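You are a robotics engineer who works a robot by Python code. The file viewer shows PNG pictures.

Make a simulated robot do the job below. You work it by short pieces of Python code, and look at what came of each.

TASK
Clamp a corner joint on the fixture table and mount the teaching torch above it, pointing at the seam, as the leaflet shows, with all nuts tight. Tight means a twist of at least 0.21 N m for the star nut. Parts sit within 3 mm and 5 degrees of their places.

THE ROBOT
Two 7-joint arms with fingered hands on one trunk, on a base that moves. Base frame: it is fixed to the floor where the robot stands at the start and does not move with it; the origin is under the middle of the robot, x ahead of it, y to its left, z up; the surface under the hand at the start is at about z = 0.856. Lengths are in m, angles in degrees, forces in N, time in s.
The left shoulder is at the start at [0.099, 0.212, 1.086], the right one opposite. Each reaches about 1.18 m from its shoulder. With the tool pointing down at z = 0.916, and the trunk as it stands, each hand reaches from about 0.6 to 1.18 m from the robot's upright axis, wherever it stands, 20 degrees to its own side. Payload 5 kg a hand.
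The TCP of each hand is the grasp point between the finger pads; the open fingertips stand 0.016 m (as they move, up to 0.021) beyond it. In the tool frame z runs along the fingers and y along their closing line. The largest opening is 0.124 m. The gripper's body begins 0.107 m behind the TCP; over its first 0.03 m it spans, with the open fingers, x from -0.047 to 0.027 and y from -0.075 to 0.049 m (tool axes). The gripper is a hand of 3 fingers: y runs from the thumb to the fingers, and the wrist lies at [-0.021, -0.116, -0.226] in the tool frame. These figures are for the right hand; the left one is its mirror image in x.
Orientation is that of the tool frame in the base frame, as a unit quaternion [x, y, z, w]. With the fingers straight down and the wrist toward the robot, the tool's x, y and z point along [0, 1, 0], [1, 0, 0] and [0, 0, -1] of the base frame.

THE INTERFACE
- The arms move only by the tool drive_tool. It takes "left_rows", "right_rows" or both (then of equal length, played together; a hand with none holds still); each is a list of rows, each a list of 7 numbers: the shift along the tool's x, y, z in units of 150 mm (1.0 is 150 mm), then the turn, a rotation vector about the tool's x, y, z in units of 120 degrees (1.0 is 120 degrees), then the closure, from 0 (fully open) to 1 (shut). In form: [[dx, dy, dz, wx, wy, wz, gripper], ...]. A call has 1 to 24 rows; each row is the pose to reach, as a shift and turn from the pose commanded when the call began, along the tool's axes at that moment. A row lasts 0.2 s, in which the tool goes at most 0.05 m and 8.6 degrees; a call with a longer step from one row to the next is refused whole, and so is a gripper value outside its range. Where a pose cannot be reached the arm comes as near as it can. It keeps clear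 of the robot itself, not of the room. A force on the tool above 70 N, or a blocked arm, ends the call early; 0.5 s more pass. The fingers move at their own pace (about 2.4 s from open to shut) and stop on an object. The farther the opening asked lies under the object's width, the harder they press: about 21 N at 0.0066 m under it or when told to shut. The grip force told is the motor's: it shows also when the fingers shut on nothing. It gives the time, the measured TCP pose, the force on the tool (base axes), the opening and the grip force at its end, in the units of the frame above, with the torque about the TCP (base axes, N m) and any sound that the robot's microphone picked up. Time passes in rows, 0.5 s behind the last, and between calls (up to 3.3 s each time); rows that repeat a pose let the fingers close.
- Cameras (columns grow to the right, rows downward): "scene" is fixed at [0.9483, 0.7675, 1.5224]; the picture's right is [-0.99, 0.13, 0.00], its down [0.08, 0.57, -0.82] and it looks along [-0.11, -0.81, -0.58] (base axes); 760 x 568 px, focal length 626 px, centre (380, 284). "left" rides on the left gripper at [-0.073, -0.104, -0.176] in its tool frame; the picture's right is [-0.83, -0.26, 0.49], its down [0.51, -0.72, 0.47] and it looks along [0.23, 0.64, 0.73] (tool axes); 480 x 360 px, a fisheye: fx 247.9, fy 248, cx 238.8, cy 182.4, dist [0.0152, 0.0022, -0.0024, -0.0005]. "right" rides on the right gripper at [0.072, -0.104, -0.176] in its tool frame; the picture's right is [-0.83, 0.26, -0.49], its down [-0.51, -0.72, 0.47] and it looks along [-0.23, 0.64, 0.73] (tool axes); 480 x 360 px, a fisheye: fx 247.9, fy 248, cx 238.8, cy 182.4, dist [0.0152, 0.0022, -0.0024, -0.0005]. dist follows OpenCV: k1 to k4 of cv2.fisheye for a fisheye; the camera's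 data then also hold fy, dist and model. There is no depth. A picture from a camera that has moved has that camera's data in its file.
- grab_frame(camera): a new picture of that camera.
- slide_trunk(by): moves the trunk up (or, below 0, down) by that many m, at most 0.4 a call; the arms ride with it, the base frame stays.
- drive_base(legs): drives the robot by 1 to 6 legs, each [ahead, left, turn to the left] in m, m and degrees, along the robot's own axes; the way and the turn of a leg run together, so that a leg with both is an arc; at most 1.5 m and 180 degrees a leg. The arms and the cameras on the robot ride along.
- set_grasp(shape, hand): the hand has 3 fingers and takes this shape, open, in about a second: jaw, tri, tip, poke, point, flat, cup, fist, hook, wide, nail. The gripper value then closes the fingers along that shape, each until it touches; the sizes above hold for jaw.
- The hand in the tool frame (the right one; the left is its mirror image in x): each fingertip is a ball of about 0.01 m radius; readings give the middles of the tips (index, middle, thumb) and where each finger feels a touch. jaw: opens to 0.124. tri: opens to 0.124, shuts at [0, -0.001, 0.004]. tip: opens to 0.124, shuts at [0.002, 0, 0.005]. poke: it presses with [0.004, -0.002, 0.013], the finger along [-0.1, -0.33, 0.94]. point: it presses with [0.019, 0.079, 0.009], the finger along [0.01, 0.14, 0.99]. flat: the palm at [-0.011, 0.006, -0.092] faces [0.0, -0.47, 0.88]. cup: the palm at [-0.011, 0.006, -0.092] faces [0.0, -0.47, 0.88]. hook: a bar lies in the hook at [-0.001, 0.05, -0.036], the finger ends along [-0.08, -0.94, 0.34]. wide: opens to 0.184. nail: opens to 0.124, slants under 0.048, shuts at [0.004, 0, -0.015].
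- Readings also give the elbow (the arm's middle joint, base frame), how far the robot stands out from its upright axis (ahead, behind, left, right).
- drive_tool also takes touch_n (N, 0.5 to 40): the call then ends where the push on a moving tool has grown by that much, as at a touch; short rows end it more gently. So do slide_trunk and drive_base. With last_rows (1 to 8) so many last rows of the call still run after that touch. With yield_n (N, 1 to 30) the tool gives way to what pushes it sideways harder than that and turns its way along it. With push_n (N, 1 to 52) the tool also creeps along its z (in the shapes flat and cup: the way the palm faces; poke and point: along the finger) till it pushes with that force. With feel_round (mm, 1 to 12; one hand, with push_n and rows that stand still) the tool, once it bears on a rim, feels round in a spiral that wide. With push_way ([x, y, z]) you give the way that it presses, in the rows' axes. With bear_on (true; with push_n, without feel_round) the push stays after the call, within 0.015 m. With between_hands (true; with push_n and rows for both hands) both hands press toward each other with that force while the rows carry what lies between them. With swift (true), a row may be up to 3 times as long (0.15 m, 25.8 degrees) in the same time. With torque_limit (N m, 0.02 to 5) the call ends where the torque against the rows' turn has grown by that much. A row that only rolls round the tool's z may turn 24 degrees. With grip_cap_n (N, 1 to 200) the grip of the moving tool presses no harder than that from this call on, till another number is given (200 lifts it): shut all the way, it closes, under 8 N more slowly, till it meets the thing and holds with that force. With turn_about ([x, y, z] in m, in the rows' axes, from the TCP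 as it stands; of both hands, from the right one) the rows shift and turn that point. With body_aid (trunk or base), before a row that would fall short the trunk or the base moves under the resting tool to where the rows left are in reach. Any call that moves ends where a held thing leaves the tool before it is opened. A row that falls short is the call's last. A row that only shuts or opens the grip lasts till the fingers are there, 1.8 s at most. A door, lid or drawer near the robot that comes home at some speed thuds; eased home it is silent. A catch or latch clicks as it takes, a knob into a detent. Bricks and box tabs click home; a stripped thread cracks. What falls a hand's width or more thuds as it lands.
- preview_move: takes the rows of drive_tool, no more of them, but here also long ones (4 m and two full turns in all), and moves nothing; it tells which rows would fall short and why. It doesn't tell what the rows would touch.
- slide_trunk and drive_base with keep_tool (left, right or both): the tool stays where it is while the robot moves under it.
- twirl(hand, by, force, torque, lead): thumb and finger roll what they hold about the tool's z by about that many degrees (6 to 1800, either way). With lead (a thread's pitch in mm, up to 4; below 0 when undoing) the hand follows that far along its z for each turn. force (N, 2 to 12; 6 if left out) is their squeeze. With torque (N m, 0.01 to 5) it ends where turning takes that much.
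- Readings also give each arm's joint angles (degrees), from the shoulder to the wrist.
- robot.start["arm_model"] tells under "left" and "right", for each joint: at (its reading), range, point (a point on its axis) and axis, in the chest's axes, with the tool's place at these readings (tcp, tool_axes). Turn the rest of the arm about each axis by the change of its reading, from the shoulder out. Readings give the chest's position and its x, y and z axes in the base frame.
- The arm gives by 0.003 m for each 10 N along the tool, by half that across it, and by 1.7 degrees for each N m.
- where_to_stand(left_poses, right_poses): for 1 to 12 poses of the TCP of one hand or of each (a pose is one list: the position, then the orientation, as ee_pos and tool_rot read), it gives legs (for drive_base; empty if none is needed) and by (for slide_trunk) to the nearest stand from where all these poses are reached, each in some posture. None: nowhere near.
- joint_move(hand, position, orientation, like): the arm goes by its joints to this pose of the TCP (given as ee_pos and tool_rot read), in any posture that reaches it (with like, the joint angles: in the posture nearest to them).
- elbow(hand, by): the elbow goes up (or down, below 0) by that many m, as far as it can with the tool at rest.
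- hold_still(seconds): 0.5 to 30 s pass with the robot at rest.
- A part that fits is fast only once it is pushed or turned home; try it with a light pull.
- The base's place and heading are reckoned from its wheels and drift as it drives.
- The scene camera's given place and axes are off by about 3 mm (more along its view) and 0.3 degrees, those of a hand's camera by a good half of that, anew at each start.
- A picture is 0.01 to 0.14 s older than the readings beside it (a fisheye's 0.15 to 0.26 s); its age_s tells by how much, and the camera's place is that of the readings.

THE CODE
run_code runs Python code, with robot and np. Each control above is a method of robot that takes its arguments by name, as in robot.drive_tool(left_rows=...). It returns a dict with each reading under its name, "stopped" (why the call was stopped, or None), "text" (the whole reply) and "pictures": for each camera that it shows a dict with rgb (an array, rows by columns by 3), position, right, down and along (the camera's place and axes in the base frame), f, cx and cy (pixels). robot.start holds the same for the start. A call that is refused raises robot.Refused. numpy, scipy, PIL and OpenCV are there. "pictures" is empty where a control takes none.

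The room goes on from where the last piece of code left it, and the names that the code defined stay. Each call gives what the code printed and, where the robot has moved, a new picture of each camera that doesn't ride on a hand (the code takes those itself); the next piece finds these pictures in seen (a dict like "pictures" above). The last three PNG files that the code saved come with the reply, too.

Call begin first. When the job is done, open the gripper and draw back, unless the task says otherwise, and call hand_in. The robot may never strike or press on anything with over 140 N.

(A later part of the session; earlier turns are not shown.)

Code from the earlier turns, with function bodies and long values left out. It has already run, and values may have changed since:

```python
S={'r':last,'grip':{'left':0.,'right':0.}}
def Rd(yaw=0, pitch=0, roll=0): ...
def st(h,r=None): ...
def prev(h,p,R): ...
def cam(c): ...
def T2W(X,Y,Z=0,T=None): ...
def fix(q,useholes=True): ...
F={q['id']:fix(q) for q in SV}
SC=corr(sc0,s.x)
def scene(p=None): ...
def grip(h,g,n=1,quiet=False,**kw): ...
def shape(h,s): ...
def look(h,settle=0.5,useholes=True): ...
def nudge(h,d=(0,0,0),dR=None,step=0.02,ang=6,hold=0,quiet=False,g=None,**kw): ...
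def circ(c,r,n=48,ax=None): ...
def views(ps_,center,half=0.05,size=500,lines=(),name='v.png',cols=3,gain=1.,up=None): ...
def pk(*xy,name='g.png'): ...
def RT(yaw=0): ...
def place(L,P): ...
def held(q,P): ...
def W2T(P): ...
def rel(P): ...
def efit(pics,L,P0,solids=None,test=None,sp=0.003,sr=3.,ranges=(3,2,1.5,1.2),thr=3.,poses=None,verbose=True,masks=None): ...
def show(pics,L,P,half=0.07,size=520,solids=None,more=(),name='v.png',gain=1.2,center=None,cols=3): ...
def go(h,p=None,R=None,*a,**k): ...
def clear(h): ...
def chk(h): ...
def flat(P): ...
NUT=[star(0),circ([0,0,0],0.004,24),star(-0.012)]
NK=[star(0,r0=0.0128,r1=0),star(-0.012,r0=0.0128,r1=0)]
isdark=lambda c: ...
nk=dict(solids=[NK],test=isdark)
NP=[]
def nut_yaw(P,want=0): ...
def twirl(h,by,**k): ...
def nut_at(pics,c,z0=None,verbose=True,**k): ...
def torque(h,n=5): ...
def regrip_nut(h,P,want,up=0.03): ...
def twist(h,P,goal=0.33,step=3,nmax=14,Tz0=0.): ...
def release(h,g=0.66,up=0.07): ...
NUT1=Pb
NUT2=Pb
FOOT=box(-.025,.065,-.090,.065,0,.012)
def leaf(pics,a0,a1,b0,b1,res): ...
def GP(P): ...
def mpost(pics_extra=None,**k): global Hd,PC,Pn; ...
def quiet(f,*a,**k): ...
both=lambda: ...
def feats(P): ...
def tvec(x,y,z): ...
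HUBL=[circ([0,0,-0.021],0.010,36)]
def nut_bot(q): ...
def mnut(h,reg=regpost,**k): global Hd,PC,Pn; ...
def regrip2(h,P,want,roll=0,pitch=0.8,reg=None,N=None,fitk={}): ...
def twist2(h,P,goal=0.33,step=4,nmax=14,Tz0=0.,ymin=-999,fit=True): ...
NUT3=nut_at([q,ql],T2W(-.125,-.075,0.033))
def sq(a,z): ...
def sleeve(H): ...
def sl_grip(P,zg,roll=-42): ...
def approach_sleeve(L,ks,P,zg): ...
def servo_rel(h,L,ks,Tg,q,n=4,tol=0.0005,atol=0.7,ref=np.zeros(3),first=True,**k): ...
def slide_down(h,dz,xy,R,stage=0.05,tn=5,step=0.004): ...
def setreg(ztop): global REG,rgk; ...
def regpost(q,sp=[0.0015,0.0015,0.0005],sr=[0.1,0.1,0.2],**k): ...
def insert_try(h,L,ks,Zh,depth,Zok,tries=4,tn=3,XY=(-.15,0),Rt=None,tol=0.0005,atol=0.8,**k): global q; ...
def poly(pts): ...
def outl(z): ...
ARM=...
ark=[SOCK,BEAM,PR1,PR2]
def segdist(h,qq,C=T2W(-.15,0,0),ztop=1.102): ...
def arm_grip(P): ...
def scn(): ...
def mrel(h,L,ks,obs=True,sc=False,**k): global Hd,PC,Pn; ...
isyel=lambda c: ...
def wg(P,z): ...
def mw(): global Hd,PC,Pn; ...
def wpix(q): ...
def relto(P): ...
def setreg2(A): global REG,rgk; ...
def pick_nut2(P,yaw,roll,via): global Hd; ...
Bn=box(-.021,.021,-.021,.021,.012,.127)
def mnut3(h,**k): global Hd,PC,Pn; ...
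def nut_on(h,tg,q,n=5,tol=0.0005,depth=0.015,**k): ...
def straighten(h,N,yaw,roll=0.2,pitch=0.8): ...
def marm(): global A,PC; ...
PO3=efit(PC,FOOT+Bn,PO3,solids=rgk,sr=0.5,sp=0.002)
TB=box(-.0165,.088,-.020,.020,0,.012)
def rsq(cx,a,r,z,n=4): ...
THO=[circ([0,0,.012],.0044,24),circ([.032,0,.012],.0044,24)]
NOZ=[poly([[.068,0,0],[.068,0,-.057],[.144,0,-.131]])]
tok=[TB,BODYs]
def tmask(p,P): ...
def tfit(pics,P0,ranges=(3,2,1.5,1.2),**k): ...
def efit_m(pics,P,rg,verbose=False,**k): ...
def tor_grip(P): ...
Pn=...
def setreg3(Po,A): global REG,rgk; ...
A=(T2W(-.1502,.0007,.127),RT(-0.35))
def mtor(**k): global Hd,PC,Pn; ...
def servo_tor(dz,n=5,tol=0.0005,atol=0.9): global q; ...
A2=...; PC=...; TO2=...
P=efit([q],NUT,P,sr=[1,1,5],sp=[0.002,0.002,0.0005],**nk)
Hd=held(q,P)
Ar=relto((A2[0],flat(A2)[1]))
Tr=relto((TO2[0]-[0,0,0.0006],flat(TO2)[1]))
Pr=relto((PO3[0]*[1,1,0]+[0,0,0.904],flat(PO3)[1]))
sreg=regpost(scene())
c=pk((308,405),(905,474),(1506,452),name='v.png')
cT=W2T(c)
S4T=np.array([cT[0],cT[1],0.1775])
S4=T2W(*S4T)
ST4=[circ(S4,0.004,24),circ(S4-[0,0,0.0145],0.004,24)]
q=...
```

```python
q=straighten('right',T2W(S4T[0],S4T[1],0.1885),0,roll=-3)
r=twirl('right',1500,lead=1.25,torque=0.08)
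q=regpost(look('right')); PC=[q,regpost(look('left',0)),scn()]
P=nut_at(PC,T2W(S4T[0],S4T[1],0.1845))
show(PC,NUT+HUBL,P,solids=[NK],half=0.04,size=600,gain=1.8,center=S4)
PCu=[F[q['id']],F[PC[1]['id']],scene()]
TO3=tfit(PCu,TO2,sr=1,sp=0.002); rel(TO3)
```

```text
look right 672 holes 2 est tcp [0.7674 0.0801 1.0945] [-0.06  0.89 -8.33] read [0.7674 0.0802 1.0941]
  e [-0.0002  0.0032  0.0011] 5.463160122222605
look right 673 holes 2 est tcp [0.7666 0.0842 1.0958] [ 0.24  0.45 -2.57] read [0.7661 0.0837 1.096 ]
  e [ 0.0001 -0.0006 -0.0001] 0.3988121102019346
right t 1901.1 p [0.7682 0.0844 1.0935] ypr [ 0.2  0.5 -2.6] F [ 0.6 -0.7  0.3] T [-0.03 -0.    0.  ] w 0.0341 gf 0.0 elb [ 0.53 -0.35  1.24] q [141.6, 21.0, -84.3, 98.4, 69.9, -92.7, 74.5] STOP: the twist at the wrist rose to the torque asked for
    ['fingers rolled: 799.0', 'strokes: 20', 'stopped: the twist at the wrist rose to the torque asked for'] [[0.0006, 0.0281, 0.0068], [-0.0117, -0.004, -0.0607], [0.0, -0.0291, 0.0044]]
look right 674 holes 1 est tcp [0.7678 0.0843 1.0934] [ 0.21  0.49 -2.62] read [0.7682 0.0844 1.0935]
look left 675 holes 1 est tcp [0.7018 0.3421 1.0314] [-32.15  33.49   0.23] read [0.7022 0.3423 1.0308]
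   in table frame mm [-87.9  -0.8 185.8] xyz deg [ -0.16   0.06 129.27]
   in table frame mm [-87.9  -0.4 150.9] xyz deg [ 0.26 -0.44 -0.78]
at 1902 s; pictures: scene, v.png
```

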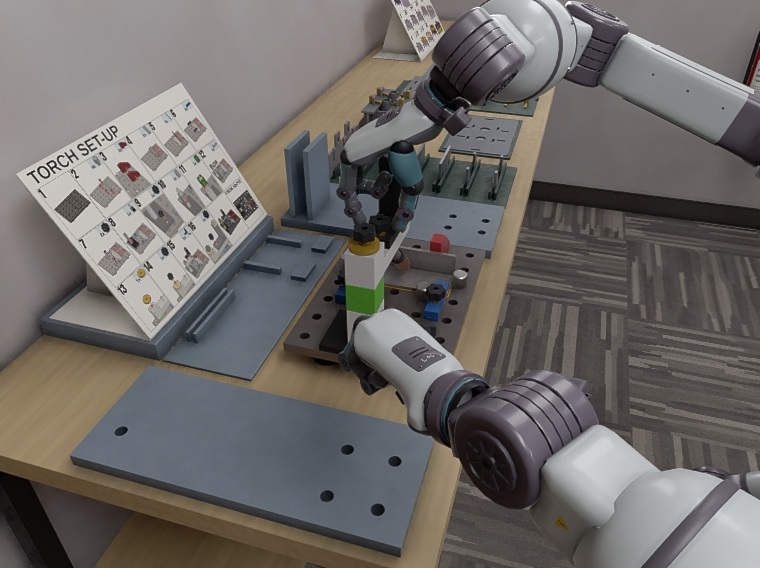

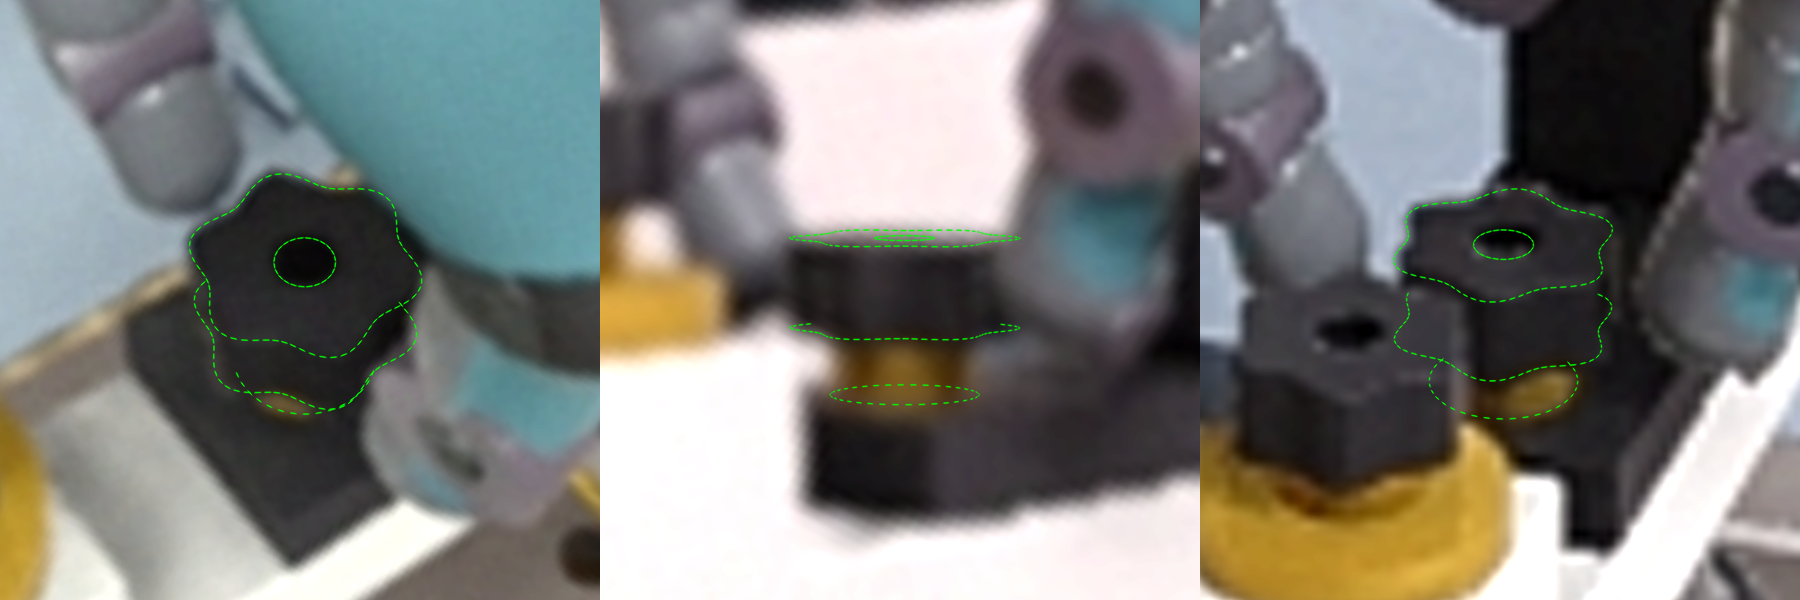

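```python
N=T2W(-0.088,-0.0005,0.185); P=(N,flat(P)[1])
q=regrip2('right',P,10,roll=-18,N=N); st('right')
Tb,Fb=torque('right',4); print(Tb,Fb)
grip('right',1.0,4,grip_cap_n=200)
P=efit([fix(cam('right'))],NUT,P,sr=[0.2,0.2,4],sp=[0.001,0.001,0.0003],**nk)
P,q=twist2('right',P,goal=0.32,step=4,nmax=16,Tz0=Tb[2],ymin=-32)
chk('right')
views([look('right',0),look('left',0),scene()],N+[0,-0.01,0.035],half=0.085,size=600,gain=1.5)
```

```text
yaw 9.697503962279399 [0.7662 0.0851 1.0901]
look right 676 holes 3 est tcp [0.766  0.0867 1.0973] [  9.54   0.75 -17.76] read [0.7658 0.086  1.0978]
   e [ 0.0002 -0.0017 -0.0072]
look right 677 holes 3 est tcp [0.7658 0.0843 1.0907] [  9.46   0.66 -17.71] read [0.7664 0.0831 1.0904]
   e [ 0.0004  0.0008 -0.0005]
right t 1907.9 p [0.7664 0.0831 1.0904] ypr [  9.3   0.8 -17.8] F [-0.1  0.4  0. ] T [-0.   -0.01 -0.01] w 0.0451 gf 0.1 elb [ 0.54 -0.32  1.26] q [144.3, 17.0, -88.6, 97.0, 67.8, -95.7, 61.8]  
[ 0.0004  0.0112 -0.0175] [-0.1903 -0.005   0.175 ]
right t 1912.4 p [0.7655 0.0821 1.0905] ypr [  9.8   0.9 -17.8] F [-0.2  0.5  0.2] T [ 0.   -0.01 -0.03] w 0.0262 gf 21.1 elb [ 0.54 -0.32  1.26] q [144.2, 17.2, -88.6, 97.3, 67.6, -95.3, 61.5]  
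   tips [[0.0032, 0.0218, 0.0053], [-0.0124, -0.0044, -0.0704], [-0.0004, -0.0217, 0.0031]] ['right_touch: [[0.0019, 0.0163, 0.0046], -, [0.0022, -0.0143, 0.0034]]']
efit n [115] shift mm [ 1.3 -1.4  0.3] rot [-0.1 -0.   0.4] sd [0.27 0.25 0.28] [0.2  0.19 1.16]
tool yaw 6.2 nut yaw 41.6 Tz 0.108 F [-1.7 -2.7  0.6] gf 21.1 w 0.0261 
tool yaw 2.3 nut yaw 34.3 Tz 0.221 F [-2.4 -0.5 -2.8] gf 20.3 w 0.0261 
tool yaw -2.0 nut yaw 30.5 Tz 0.214 F [-0.8 -2.1  0.2] gf 21.1 w 0.026 
tool yaw -5.7 nut yaw 26.8 Tz 0.244 F [-2.6 -1.5  0. ] gf 20.8 w 0.0262 
tool yaw -10.0 nut yaw 28.0 Tz 0.261 F [-3.  -1.9 -0.1] gf 20.8 w 0.0262 
tool yaw -13.8 nut yaw 25.1 Tz 0.294 F [-3.6 -0.8 -0.3] gf 20.9 w 0.0261 
tool yaw -18.0 nut yaw 21.7 Tz 0.308 F [-5.  -1.6 -0.6] gf 21.2 w 0.026 
tool yaw -21.8 nut yaw 18.3 Tz 0.308 F [-2.8 -1.8 -0.1] gf 20.7 w 0.026 
tool yaw -25.8 nut yaw 14.2 Tz 0.348 F [-0.2 -0.4  0.5] gf 21.0 w 0.0256 
   w 0.0256 [[0.0012, 0.0168, 0.0046], None, [0.0019, -0.0151, 0.0027]]
look right 688 holes 2 est tcp [0.7662 0.0832 1.0901] [-25.76   0.71 -17.84] read [0.7656 0.0831 1.0898]
look left 689 holes 2 est tcp [0.7013 0.3421 1.0315] [-32.14  33.54   0.21] read [0.7013 0.3424 1.0309]
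at 1933 s; pictures: scene, v.png
```

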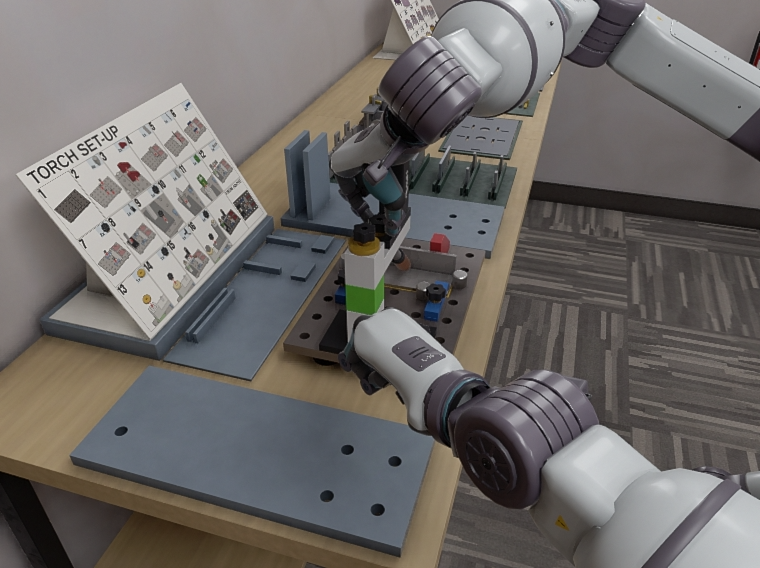

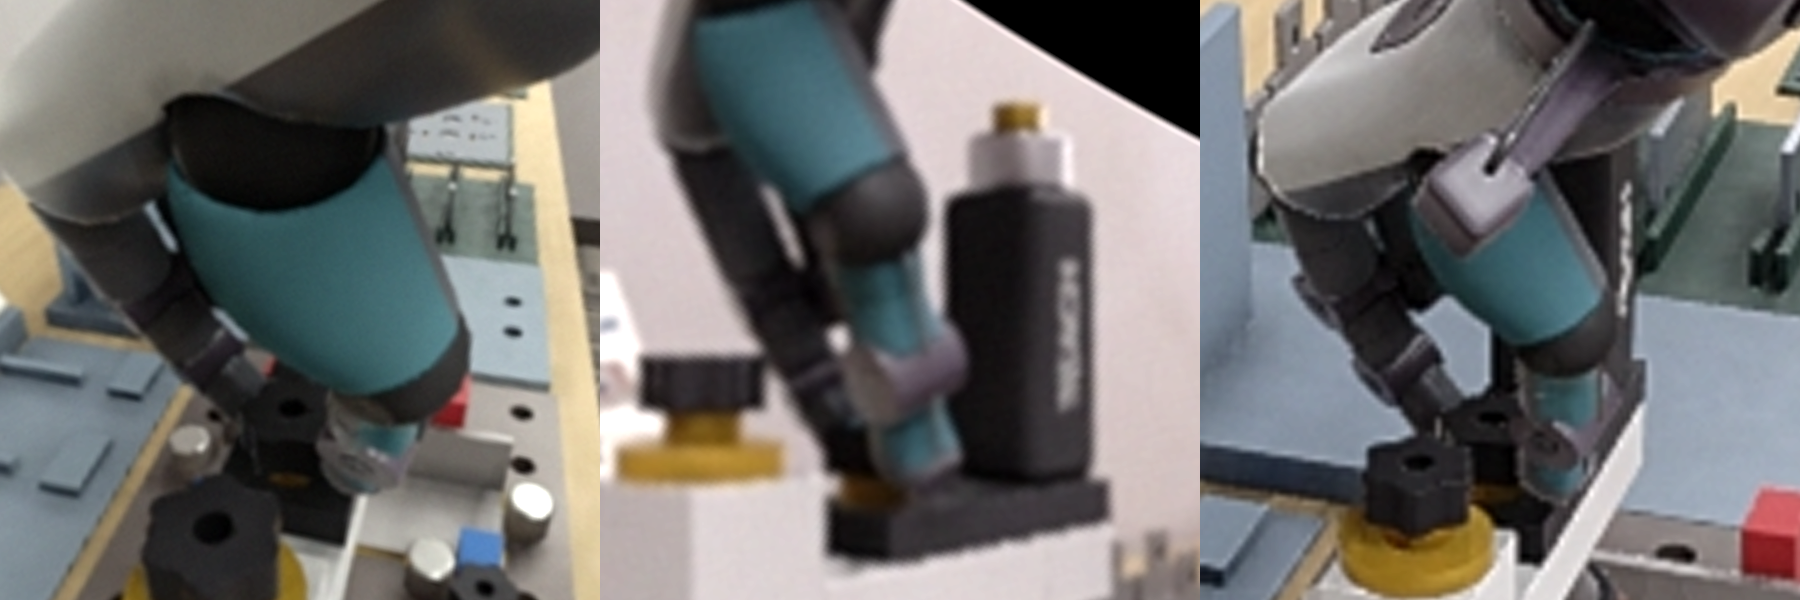

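```python
grip('right',0.66,3,quiet=True,grip_cap_n=21); nudge('right',[0,0.004,0.06],step=0.008,touch_n=4,quiet=True); nudge('right',[0,0,0.09],step=0.012,touch_n=4,quiet=True)
go('right',[0.72,-0.10,1.25],Rd(10,5),step=0.03,quiet=True); shape('right','fist')
CV=[]
for p,R in (([0.70,-0.10,1.10],Rd(5,28)),([0.80,-0.22,1.09],Rd(55,22))):
    go('right',p,R,step=0.02,touch_n=6,quiet=True); CV.append(look('right'))
go('left',[0.72,0.33,1.08],Rd(-38,25),step=0.02,touch_n=6,quiet=True); CV.append(look('left')); CV.append(scene())
tsol=lambda Pb,Pt:[place(s,(Pb[1].inv().apply(Pt[0]-Pb[0]),Pb[1].inv()*Pt[1])) for s in tok]
print('torch'); TO4=tfit(CV,TO3,sr=1,sp=0.002); rel(TO4); print('  body',W2T(TO4[0]+TO4[1].apply([.068,0,.05])),'tip',W2T(TO4[0]+TO4[1].apply([.144,0,-.131])))
print('arm'); A4=efit(CV,ARM,A,solids=ark+tsol(A,TO4),sr=1,sp=0.002); rel(A4)
print('post'); PO4=efit(CV,FOOT+Bn,PO3,solids=[FOOT,Bn],sr=0.5,sp=0.002); rel(PO4)
show(CV,TB+THO,TO4,solids=tok,half=0.19,size=800,cols=2,gain=1.3,more=[place(NOZ,TO4)],center=T2W(-.02,0,0.12))
```

```text
look right 690 holes 3 est tcp [ 0.6973 -0.0976  1.1005] [ 4.78 28.11  0.4 ] read [ 0.6981 -0.0971  1.1007]
look right 691 holes 4 est tcp [ 0.7994 -0.2204  1.0923] [54.64 21.65  0.22] read [ 0.8006 -0.2217  1.0935]
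look left 692 holes 6 est tcp [0.7191 0.3282 1.0815] [-38.02  25.1   -0.19] read [0.7202 0.3291 1.0813]
torch
   in table frame mm [-87.4  -1.3 151.3] xyz deg [-0.85  0.29 -0.79]
  body [-0.0192 -0.0015  0.2009] tip [ 0.0558 -0.0052  0.0195]
arm
efit n [564, 501, 498, 402] shift mm [-0.3  0.1 -0.2] rot [-0.   1.6 -0.8] sd [0.07 0.08 0.07] [0.06 0.16 0.06]
   in table frame mm [-150.2    0.7  126.8] xyz deg [-1.63 -0.05 -1.16]
post
efit n [815, 907, 859, 714] shift mm [ 0.   0.  -0.1] rot [-0.2 -0.2  0.5] sd [0.05 0.05 0.06] [0.06 0.05 0.06]
   in table frame mm [-149.9    0.8   -0.4] xyz deg [-0.03 -0.24 -0.03]
at 1964 s; pictures: scene, v.png
```

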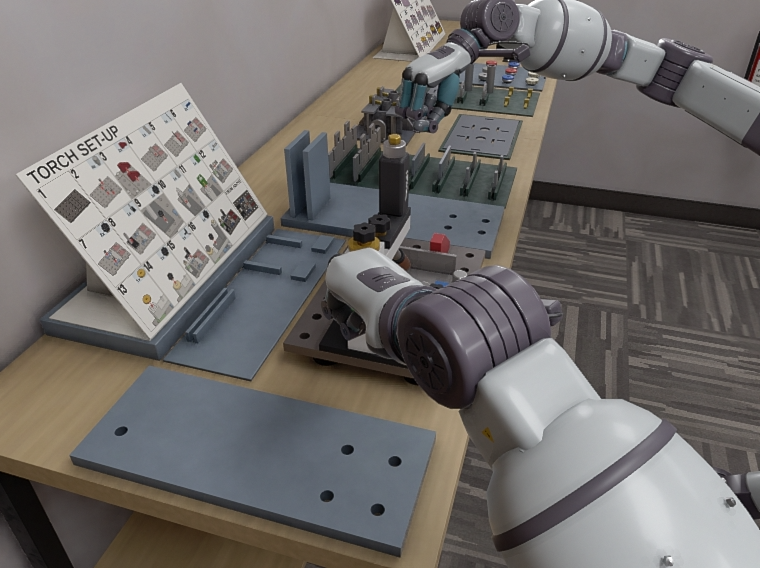

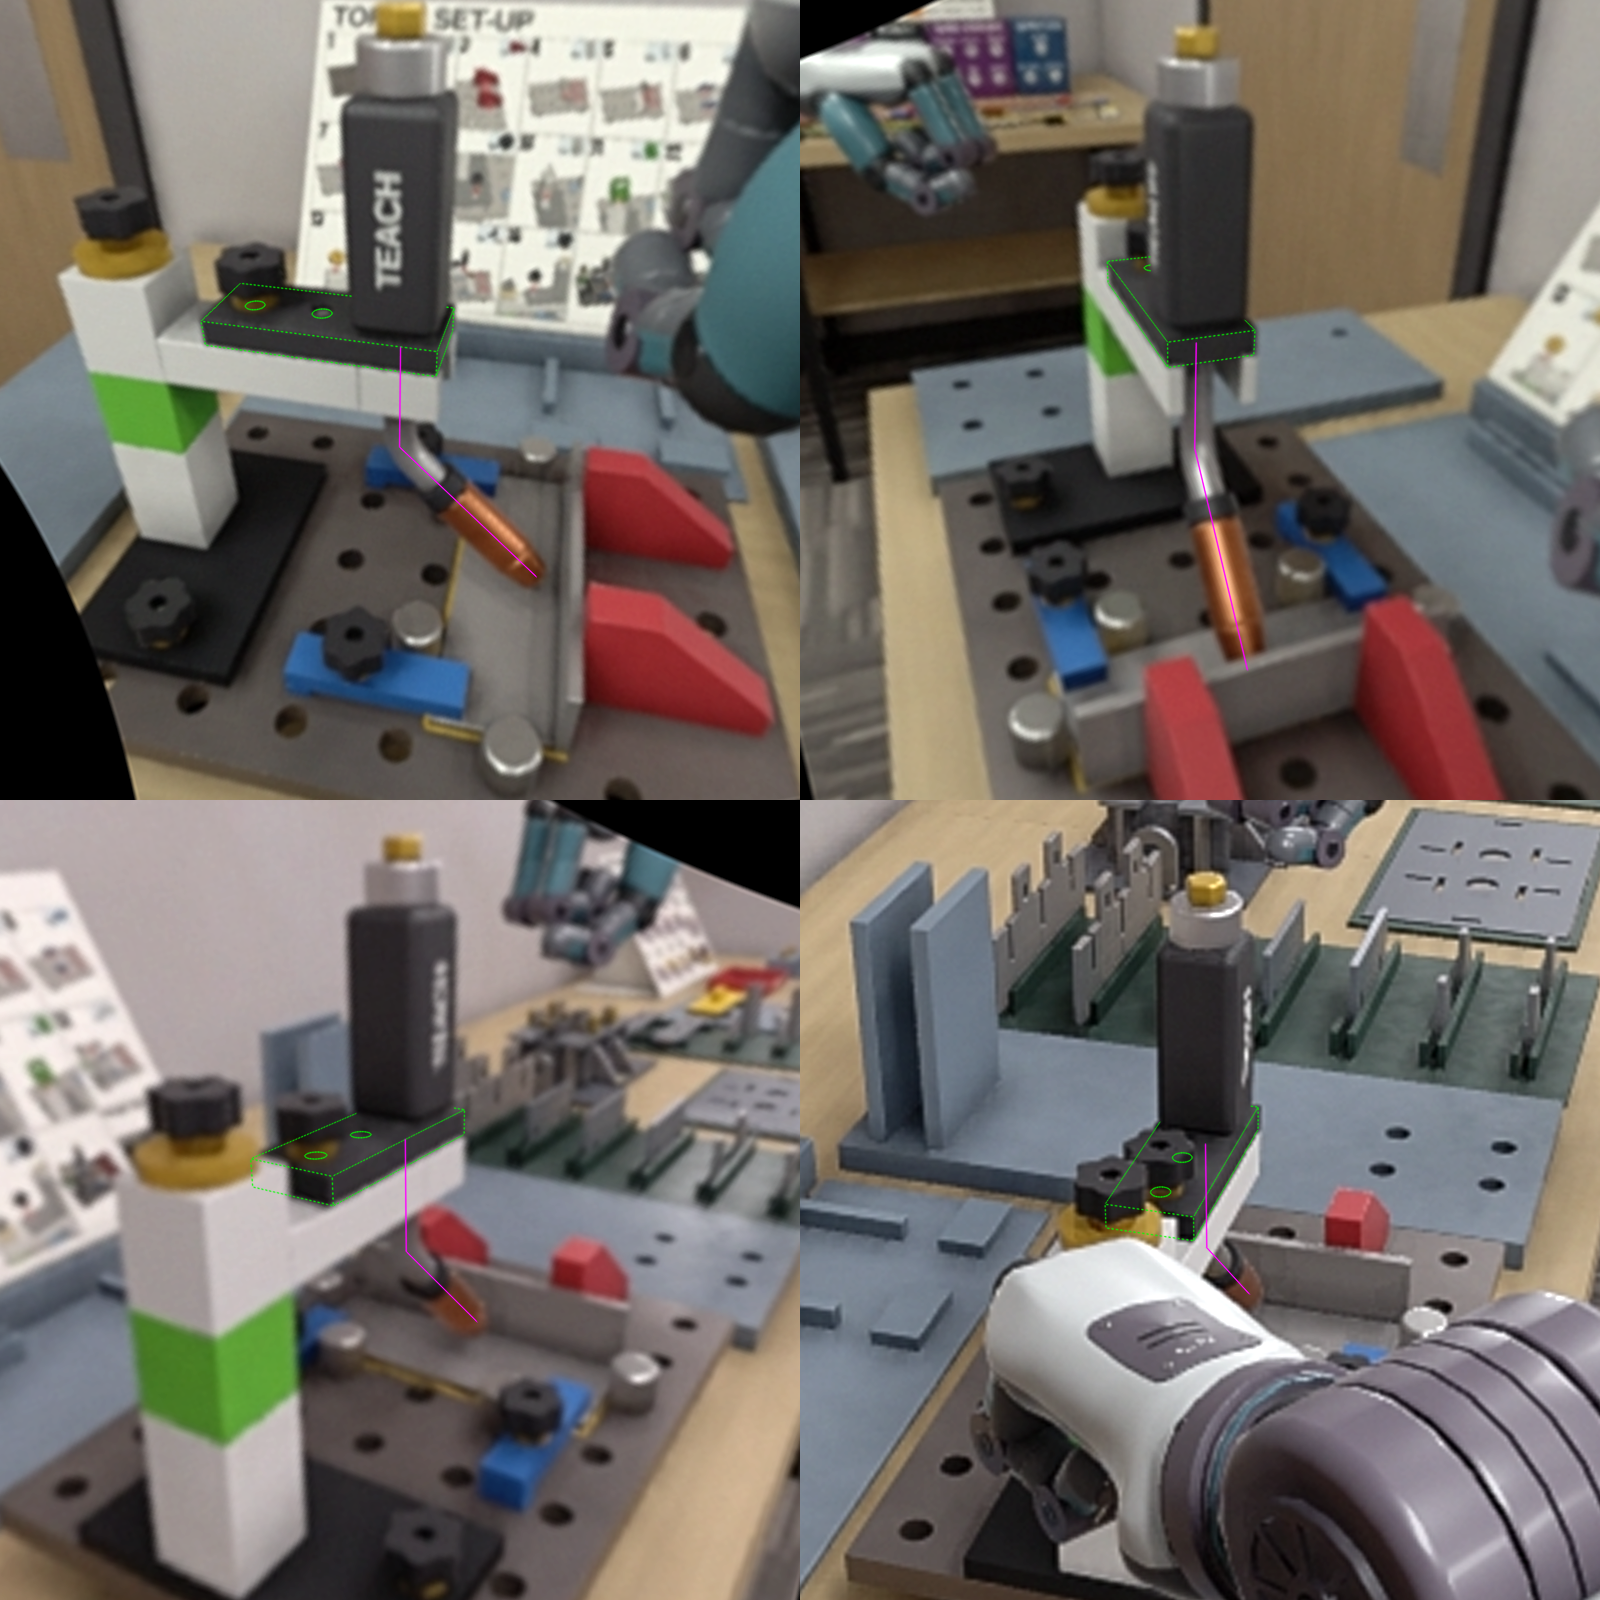

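```python
def meas_all(CV,verbose=True):
    global TO4,A4
    TO4=tfit(CV,flat(TO4),sr=[0.03,0.03,1],sp=[0.002,0.002,0.001])
    A4=efit(CV,ARMo,flat(A4),solids=ark+tsol(A4,TO4)+[[circ([0,0,.05],.021),circ([0,0,.058],.021)]],sr=[0.03,0.03,1],sp=[0.002,0.002,0.001],verbose=False)
    print('torch',end=''); rel(TO4); print('   body',(W2T(TO4[0]+TO4[1].apply([.068,0,.05]))*1e3).round(1),'tip',(W2T(TO4[0]+TO4[1].apply([.144,0,-.131]))*1e3).round(1))
    print('arm',end=''); rel(A4); print('   fork',(W2T(A4[0]+A4[1].apply([.13,0,.024]))*1e3).round(1))
ARMo=[ARM[0]]+ARM[2:]
meas_all(CV)
for s in ([0,1],[1,2],[0,2],[1,3]):
    print(s); meas_all([CV[i] for i in s])
meas_all(CV)
show(CV,ARMo,A4,solids=ark+tsol(A4,TO4),half=0.12,size=700,cols=2,gain=1.2,more=[place(TB,TO4)],center=T2W(-.07,0,0.15))
```

```text
torch   in table frame mm [-87.4  -0.6 151. ] xyz deg [-0.03  0.02 -0.78]
   body [-19.4  -1.5 201. ] tip [56.5 -2.7 19.9]
arm   in table frame mm [-150.1    1.3  127.2] xyz deg [-0.02 -0.03 -1.27]
   fork [-20.2  -1.6 151.2]
[0, 1]
torch   in table frame mm [-87.1  -0.3 151. ] xyz deg [-0.02  0.03 -1.12]
   body [-19.   -1.6 201. ] tip [56.8 -3.1 19.9]
arm   in table frame mm [-149.3    0.6  127.6] xyz deg [-0.01  0.   -0.99]
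   fork [-19.4  -1.6 151.6]
[1, 2]
torch   in table frame mm [-88.   -0.6 150.9] xyz deg [-0.02  0.01 -0.5 ]
   body [-20.   -1.1 200.9] tip [56.  -1.9 19.9]
arm   in table frame mm [-150.8    1.1  126.9] xyz deg [-0.01 -0.   -1.09]
   fork [-20.8  -1.3 150.9]
[0, 2]
torch   in table frame mm [-87.4   0.7 150.5] xyz deg [-0.   -0.01 -1.62]
   body [-19.4  -1.2 200.5] tip [56.6 -3.4 19.5]
arm   in table frame mm [-150.2    1.7  126.8] xyz deg [-0.01 -0.01 -1.11]
   fork [-20.3  -0.8 150.9]
[1, 3]
torch   in table frame mm [-87.2  -1.6 150.8] xyz deg [-0.02  0.    0.04]
   body [-19.2  -1.5 200.8] tip [56.8 -1.5 19.8]
arm   in table frame mm [-149.9    0.7  126.9] xyz deg [-0.01 -0.   -1.03]
   fork [-19.9  -1.6 150.9]
torch   in table frame mm [-87.4  -0.6 151. ] xyz deg [-0.04  0.02 -0.77]
   body [-19.4  -1.5 201. ] tip [56.5 -2.7 19.9]
arm   in table frame mm [-150.1    1.3  127.2] xyz deg [-0.02 -0.03 -1.27]
   fork [-20.2  -1.6 151.2]
at 1964 s; pictures: v.png
```

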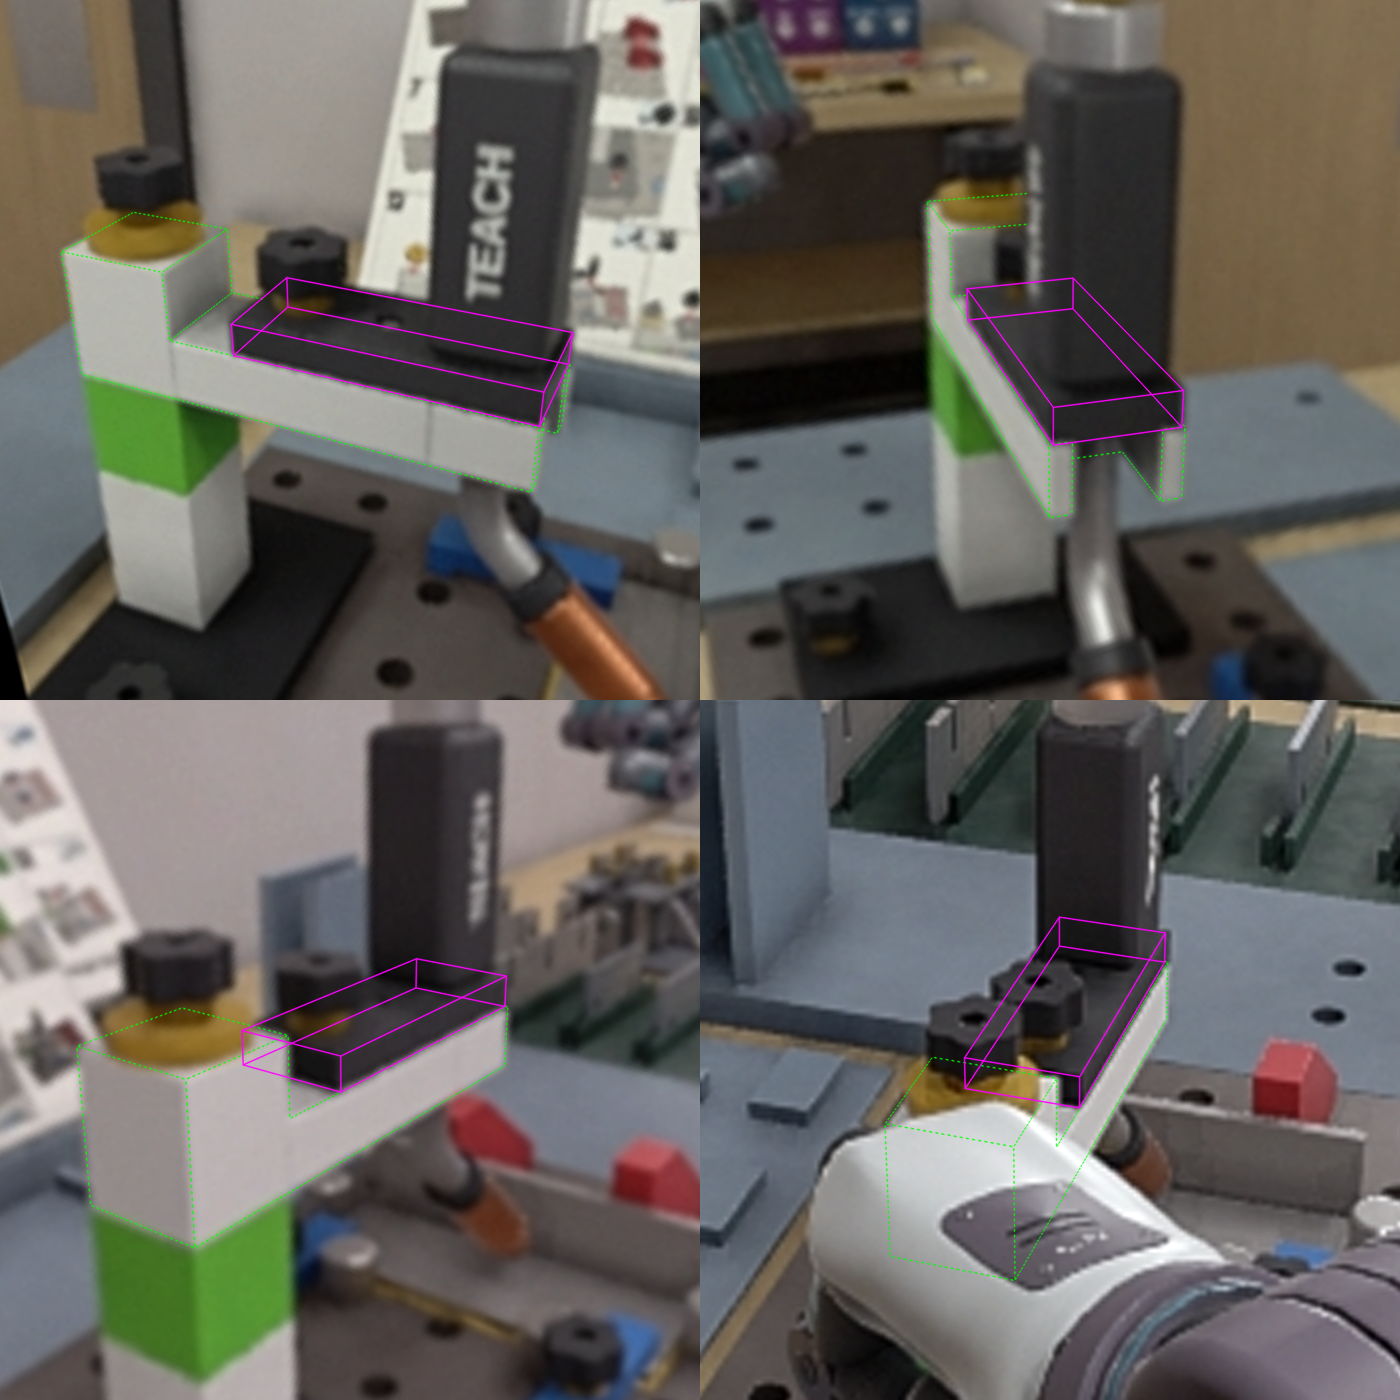

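```python
def y60(P): return (np.degrees((RT().inv()*P[1]).as_euler('xyz')[2])+30)%60-30
for n,Nn in (('NUT1',NUT1),('NUT2',NUT2),('NUT3',NUT3)):
    try:
        P=efit(CV[:3],NUT,flat(Nn),sr=[0.2,0.2,6],sp=[0.001,0.001,0.001],verbose=False,**nk)
        print(n,'then',(W2T(Nn[0])*1e3).round(1),round(y60(Nn),1),'now',(W2T(P[0])*1e3).round(1),round(y60(P),1))
    except Exception as e: print(n,e,Nn)
NUT4=nut_at(CV,T2W(-.15,0.0005,0.206)); print('column nut world yaw',(np.degrees(NUT4[1].as_euler('xyz')[2])+30)%60-30)
NUT5=nut_at(CV,T2W(-.088,-0.0005,0.185)); print('torch nut world yaw',(np.degrees(NUT5[1].as_euler('xyz')[2])+30)%60-30)
go('left',[0.70,0.345,1.03],Rd(-32,34),step=0.02,touch_n=6,quiet=True)
go('right',[0.76,-0.15,1.25],Rd(20,5),step=0.03,quiet=True); shape('right','tip'); grip('right',0.64,2,quiet=True)
y=nut_yaw(NUT4,20); print(y)
go('right',[0.767,0.146,1.25],Rd(y,0.8,0.2),step=0.03,quiet=True)
go('right',[0.767,0.146,1.135],Rd(y,0.8,0.2),step=0.012,touch_n=4,quiet=True)
q=look('right'); P=efit([q],NUT,NUT4,sr=[0.2,0.2,4],sp=[0.002,0.002,0.0003],**nk); print(P[0],nut_yaw(P,20))
show([q,look('left',0),scene()],NUT,P,solids=[NK],half=0.07,size=600,gain=1.5)
```

```text
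NUT1 then [-25.   75.3  39.9] 11.9 now [-24.7  75.5  38.9] 9.8
NUT2 then [-25.2 -75.8  40.9] -23.3 now [-24.9 -74.8  39.4] -24.2
NUT3 then [-124.4  -74.    34.2] 19.4 now [-125.1  -74.4   33.4] 18.8
   in table frame mm [-150.2    0.7  206.3] xyz deg [ 0.08 -0.19 75.03]
column nut world yaw -14.545471273410048
   in table frame mm [-87.4  -0.7 186.4] xyz deg [ -0.2   -0.18 101.63]
torch nut world yaw 12.062696166751834
15.454528726589956
look right 693 holes 2 est tcp [0.7651 0.1465 1.1358] [15.54  0.96  0.28] read [0.765  0.1466 1.1361]
efit n [125] shift mm [ 1.  -0.3  0.2] rot [-0.  -0.  -0.3] sd [0.22 0.12 0.29] [0.2  0.2  0.98]
[0.767  0.1467 1.1105] 15.177403691298856
look left 694 holes 1 est tcp [0.6998 0.3447 1.0309] [-32.01  33.85   0.42] read [0.6997 0.3452 1.0307]
at 1981 s; pictures: scene, v.png
```

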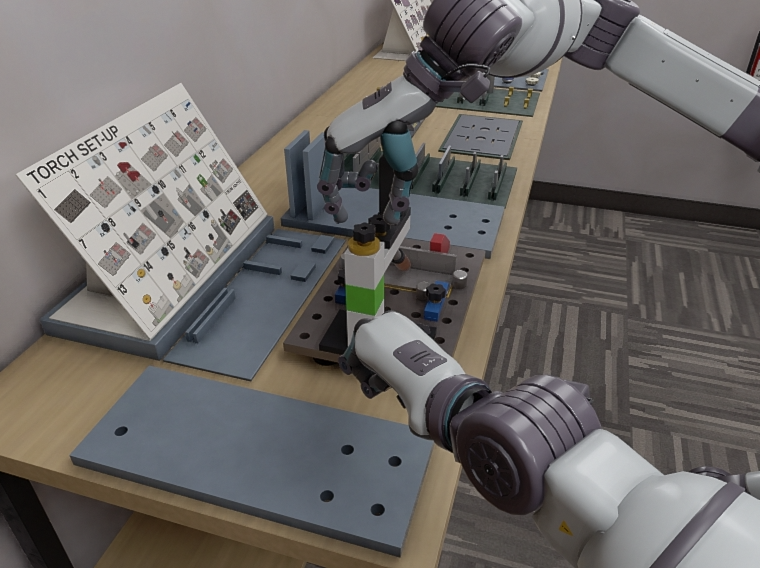

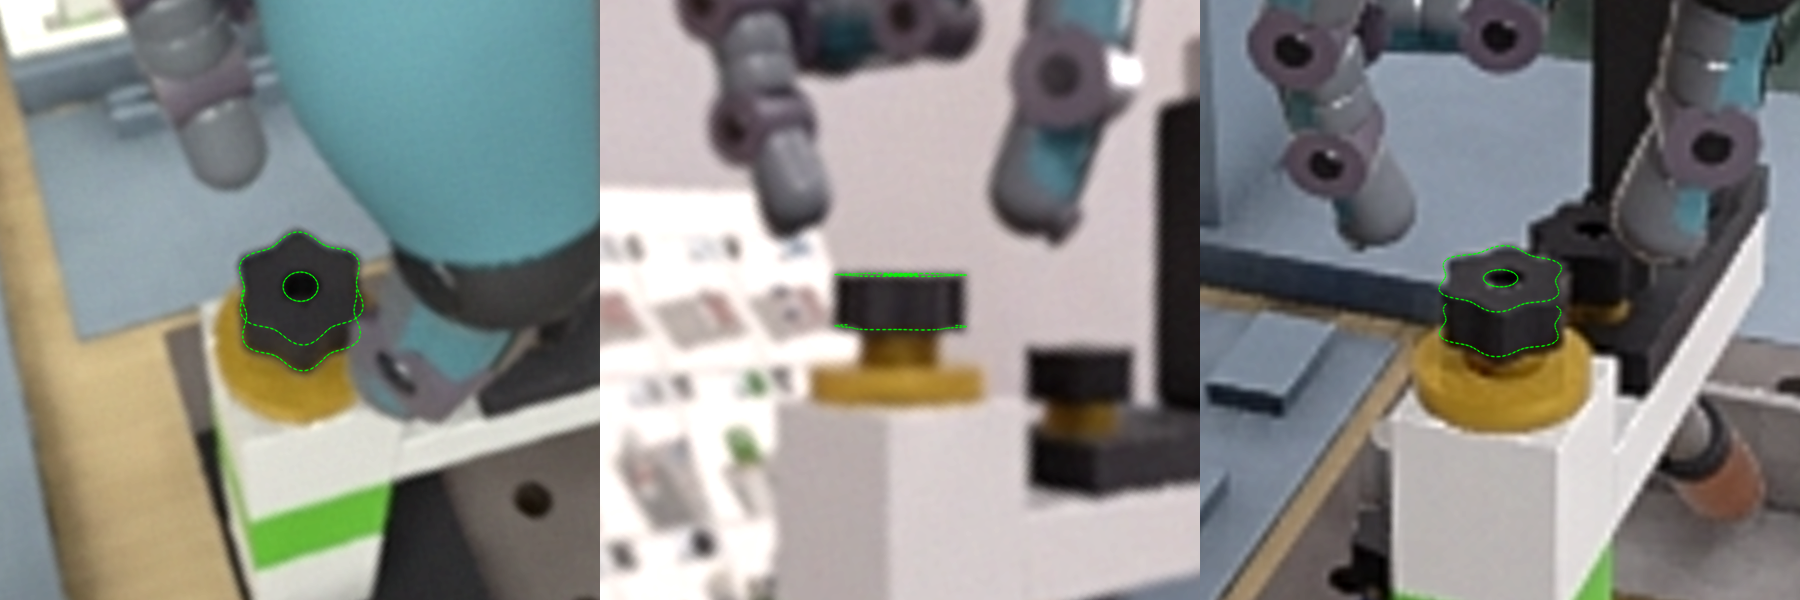

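```python
N=np.array([0.7667,0.1466,1.110]); P=(N,flat(P)[1])
q=regrip2('right',P,15,roll=0.2,N=N)
Tb,Fb=torque('right',4); print(Tb,Fb)
grip('right',1.0,4,grip_cap_n=200,quiet=True)
P=efit([fix(cam('right'))],NUT,P,sr=[0.2,0.2,4],sp=[0.001,0.001,0.0003],**nk); print(np.degrees(P[1].as_euler('xyz')[2]))
P,q=twist2('right',P,goal=0.31,step=4,nmax=13,Tz0=Tb[2],ymin=-35)
grip('right',0.64,3,quiet=True,grip_cap_n=21); nudge('right',[0,0,0.03],step=0.008,touch_n=4,quiet=True)
q=look('right'); P=efit([q,look('left',0),scene()],NUT,P,sr=[0.2,0.2,4],sp=[0.002,0.002,0.001],**nk); print('nut yaw after',np.degrees(P[1].as_euler('xyz')[2])); rel(P); NUT4=P
```

```text
yaw 15.177403691298856 [0.7679 0.1457 1.111 ]
look right 695 holes 2 est tcp [0.7673 0.1452 1.1186] [15.01  0.91  0.18] read [0.7671 0.1458 1.1192]
   e [ 0.0006  0.0005 -0.0076]
look right 696 holes 2 est tcp [0.7672 0.1466 1.1115] [14.95  0.94  0.15] read [0.7677 0.1465 1.1123]
   e [ 0.0007 -0.0009 -0.0005]
[ 0.0007 -0.0134 -0.005 ] [-0.1726  0.1958  0.65  ]
efit n [109] shift mm [-0.4 -0.2  0.1] rot [ 0.  -0.   0.5] sd [0.23 0.12 0.28] [0.2 0.2 1. ]
-14.315968421659191
tool yaw 11.2 nut yaw -15.9 Tz 0.092 F [-2.7 -0.1  1.9] gf 20.8 w 0.0258 
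tool yaw 7.6 nut yaw -16.5 Tz 0.128 F [0.6 1.9 2.6] gf 20.6 w 0.0251 
tool yaw 3.5 nut yaw -14.9 Tz 0.192 F [0.5 4.  3. ] gf 21.3 w 0.0255 
tool yaw -0.5 nut yaw -14.2 Tz 0.185 F [0.9 3.4 3.3] gf 20.8 w 0.0258 
tool yaw -4.4 nut yaw -13.6 Tz 0.188 F [-1.3  1.4 -0.4] gf 21.1 w 0.0255 
tool yaw -8.2 nut yaw -14.4 Tz 0.228 F [-1.1  2.8  2. ] gf 21.5 w 0.0255 
tool yaw -12.6 nut yaw -14.5 Tz 0.285 F [-0.3  1.9  2.2] gf 20.7 w 0.0255 
tool yaw -16.3 nut yaw -14.7 Tz 0.315 F [-1.  -1.2  2.4] gf 21.4 w 0.0261 
look right 706 holes 2 est tcp [0.7669 0.1474 1.1392] [-16.77   1.02   0.65] read [0.7678 0.148  1.139 ]
look left 707 holes 2 est tcp [0.6992 0.3446 1.0312] [-32.01  33.9    0.41] read [0.6992 0.3448 1.0313]
efit n [118, 127, 137] shift mm [-0.9 -0.   0.1] rot [ 0. -0. -0.] sd [0.12 0.13 0.11] [0.19 0.19 0.93]
nut yaw after -14.791256440413411
   in table frame mm [-150.4    0.5  206.9] xyz deg [ 0.01 -0.1  74.78]
at 2012 s; pictures: scene
```

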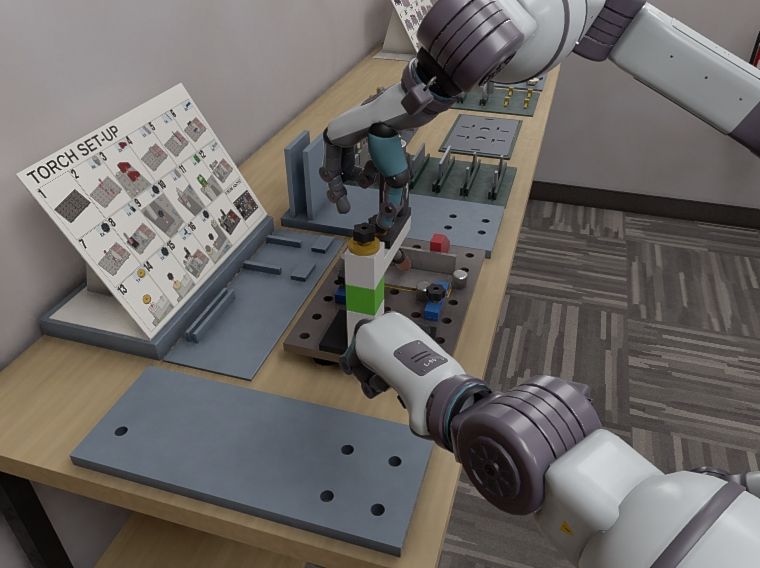

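```python
nudge('right',[0,0,0.10],step=0.015,touch_n=5,quiet=True)
go('right',[0.66,0.10,1.24],Rd(0,15),step=0.03,quiet=True)
shape('right','poke')
c=A4[0]+A4[1].apply([0.135,-0.021,0.012]); Rg=Rd(0,60)
ball=np.array([0.004,-0.002,0.013])-0.010*np.array([-0.1,-0.33,0.94])
g=c+[-0.010-0.010,0,0.003]-Rg.apply(ball); print(g)
print(prev('right',g+[-0.03,0,0.0],Rg)['text'].split('\n')[0][:300])
go('right',g+[-0.06,0,0.06],Rg,step=0.025); clear('right')
go('right',g+[-0.01,0,0.0],Rg,step=0.008,touch_n=3); clear('right'); print(S['r']['right_fingertips'])
CV2=[look('right'),look('left',0),scene()]; meas_all(CV2)
views(CV2,c+[0,0,0.01],half=0.09,size=600,gain=1.3)
```

```text
[0.7198 0.0073 1.0469]
every row is in reach
right t 2021.7 p [0.6633 0.0062 1.1078] ypr [-0.1 60.1  0.2] F [-0.2  0.  -0.2] T [-0.01 -0.    0.03] w 0.0 gf 0.0 elb [ 0.49 -0.42  1.28] q [150.6, 29.7, -111.8, 142.0, 7.1, -107.9, 111.3]  
    right elbow [ 0.49 -0.42  1.28] wrist [ 0.41 -0.02  1.12] lowest over bench None
right t 2025.2 p [0.7068 0.0093 1.0461] ypr [-0.1 59.9 -0.1] F [-0.9 -0.7 -0.2] T [0.   0.01 0.02] w 0.0 gf 0.1 elb [ 0.51 -0.41  1.25] q [145.8, 28.2, -117.7, 136.1, -0.2, -105.1, 114.1]  
    right elbow [ 0.51 -0.41  1.25] wrist [ 0.45 -0.01  1.06] lowest over bench None
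[[0.0046, 0.0016, 0.0038], [-0.013, -0.0042, -0.0561], [0.0082, -0.0034, -0.0506]]
look right 708 holes 1 est tcp [0.7073 0.0094 1.0469] [-0.11 59.93  0.04] read [0.7066 0.0093 1.0478]
look left 709 holes 3 est tcp [0.6992 0.3447 1.0303] [-32.04  33.75   0.35] read [0.7004 0.3448 1.03  ]
torch   in table frame mm [-89.1  -2.  151.2] xyz deg [ 0.    0.01 -0.84]
   body [-21.1  -3.  201.1] tip [54.9 -4.1 20.1]
arm   in table frame mm [-150.2    0.8  127.2] xyz deg [-0.01  0.03 -1.5 ]
   fork [-20.2  -2.6 151.1]
at 2026 s; pictures: scene, v.png
```

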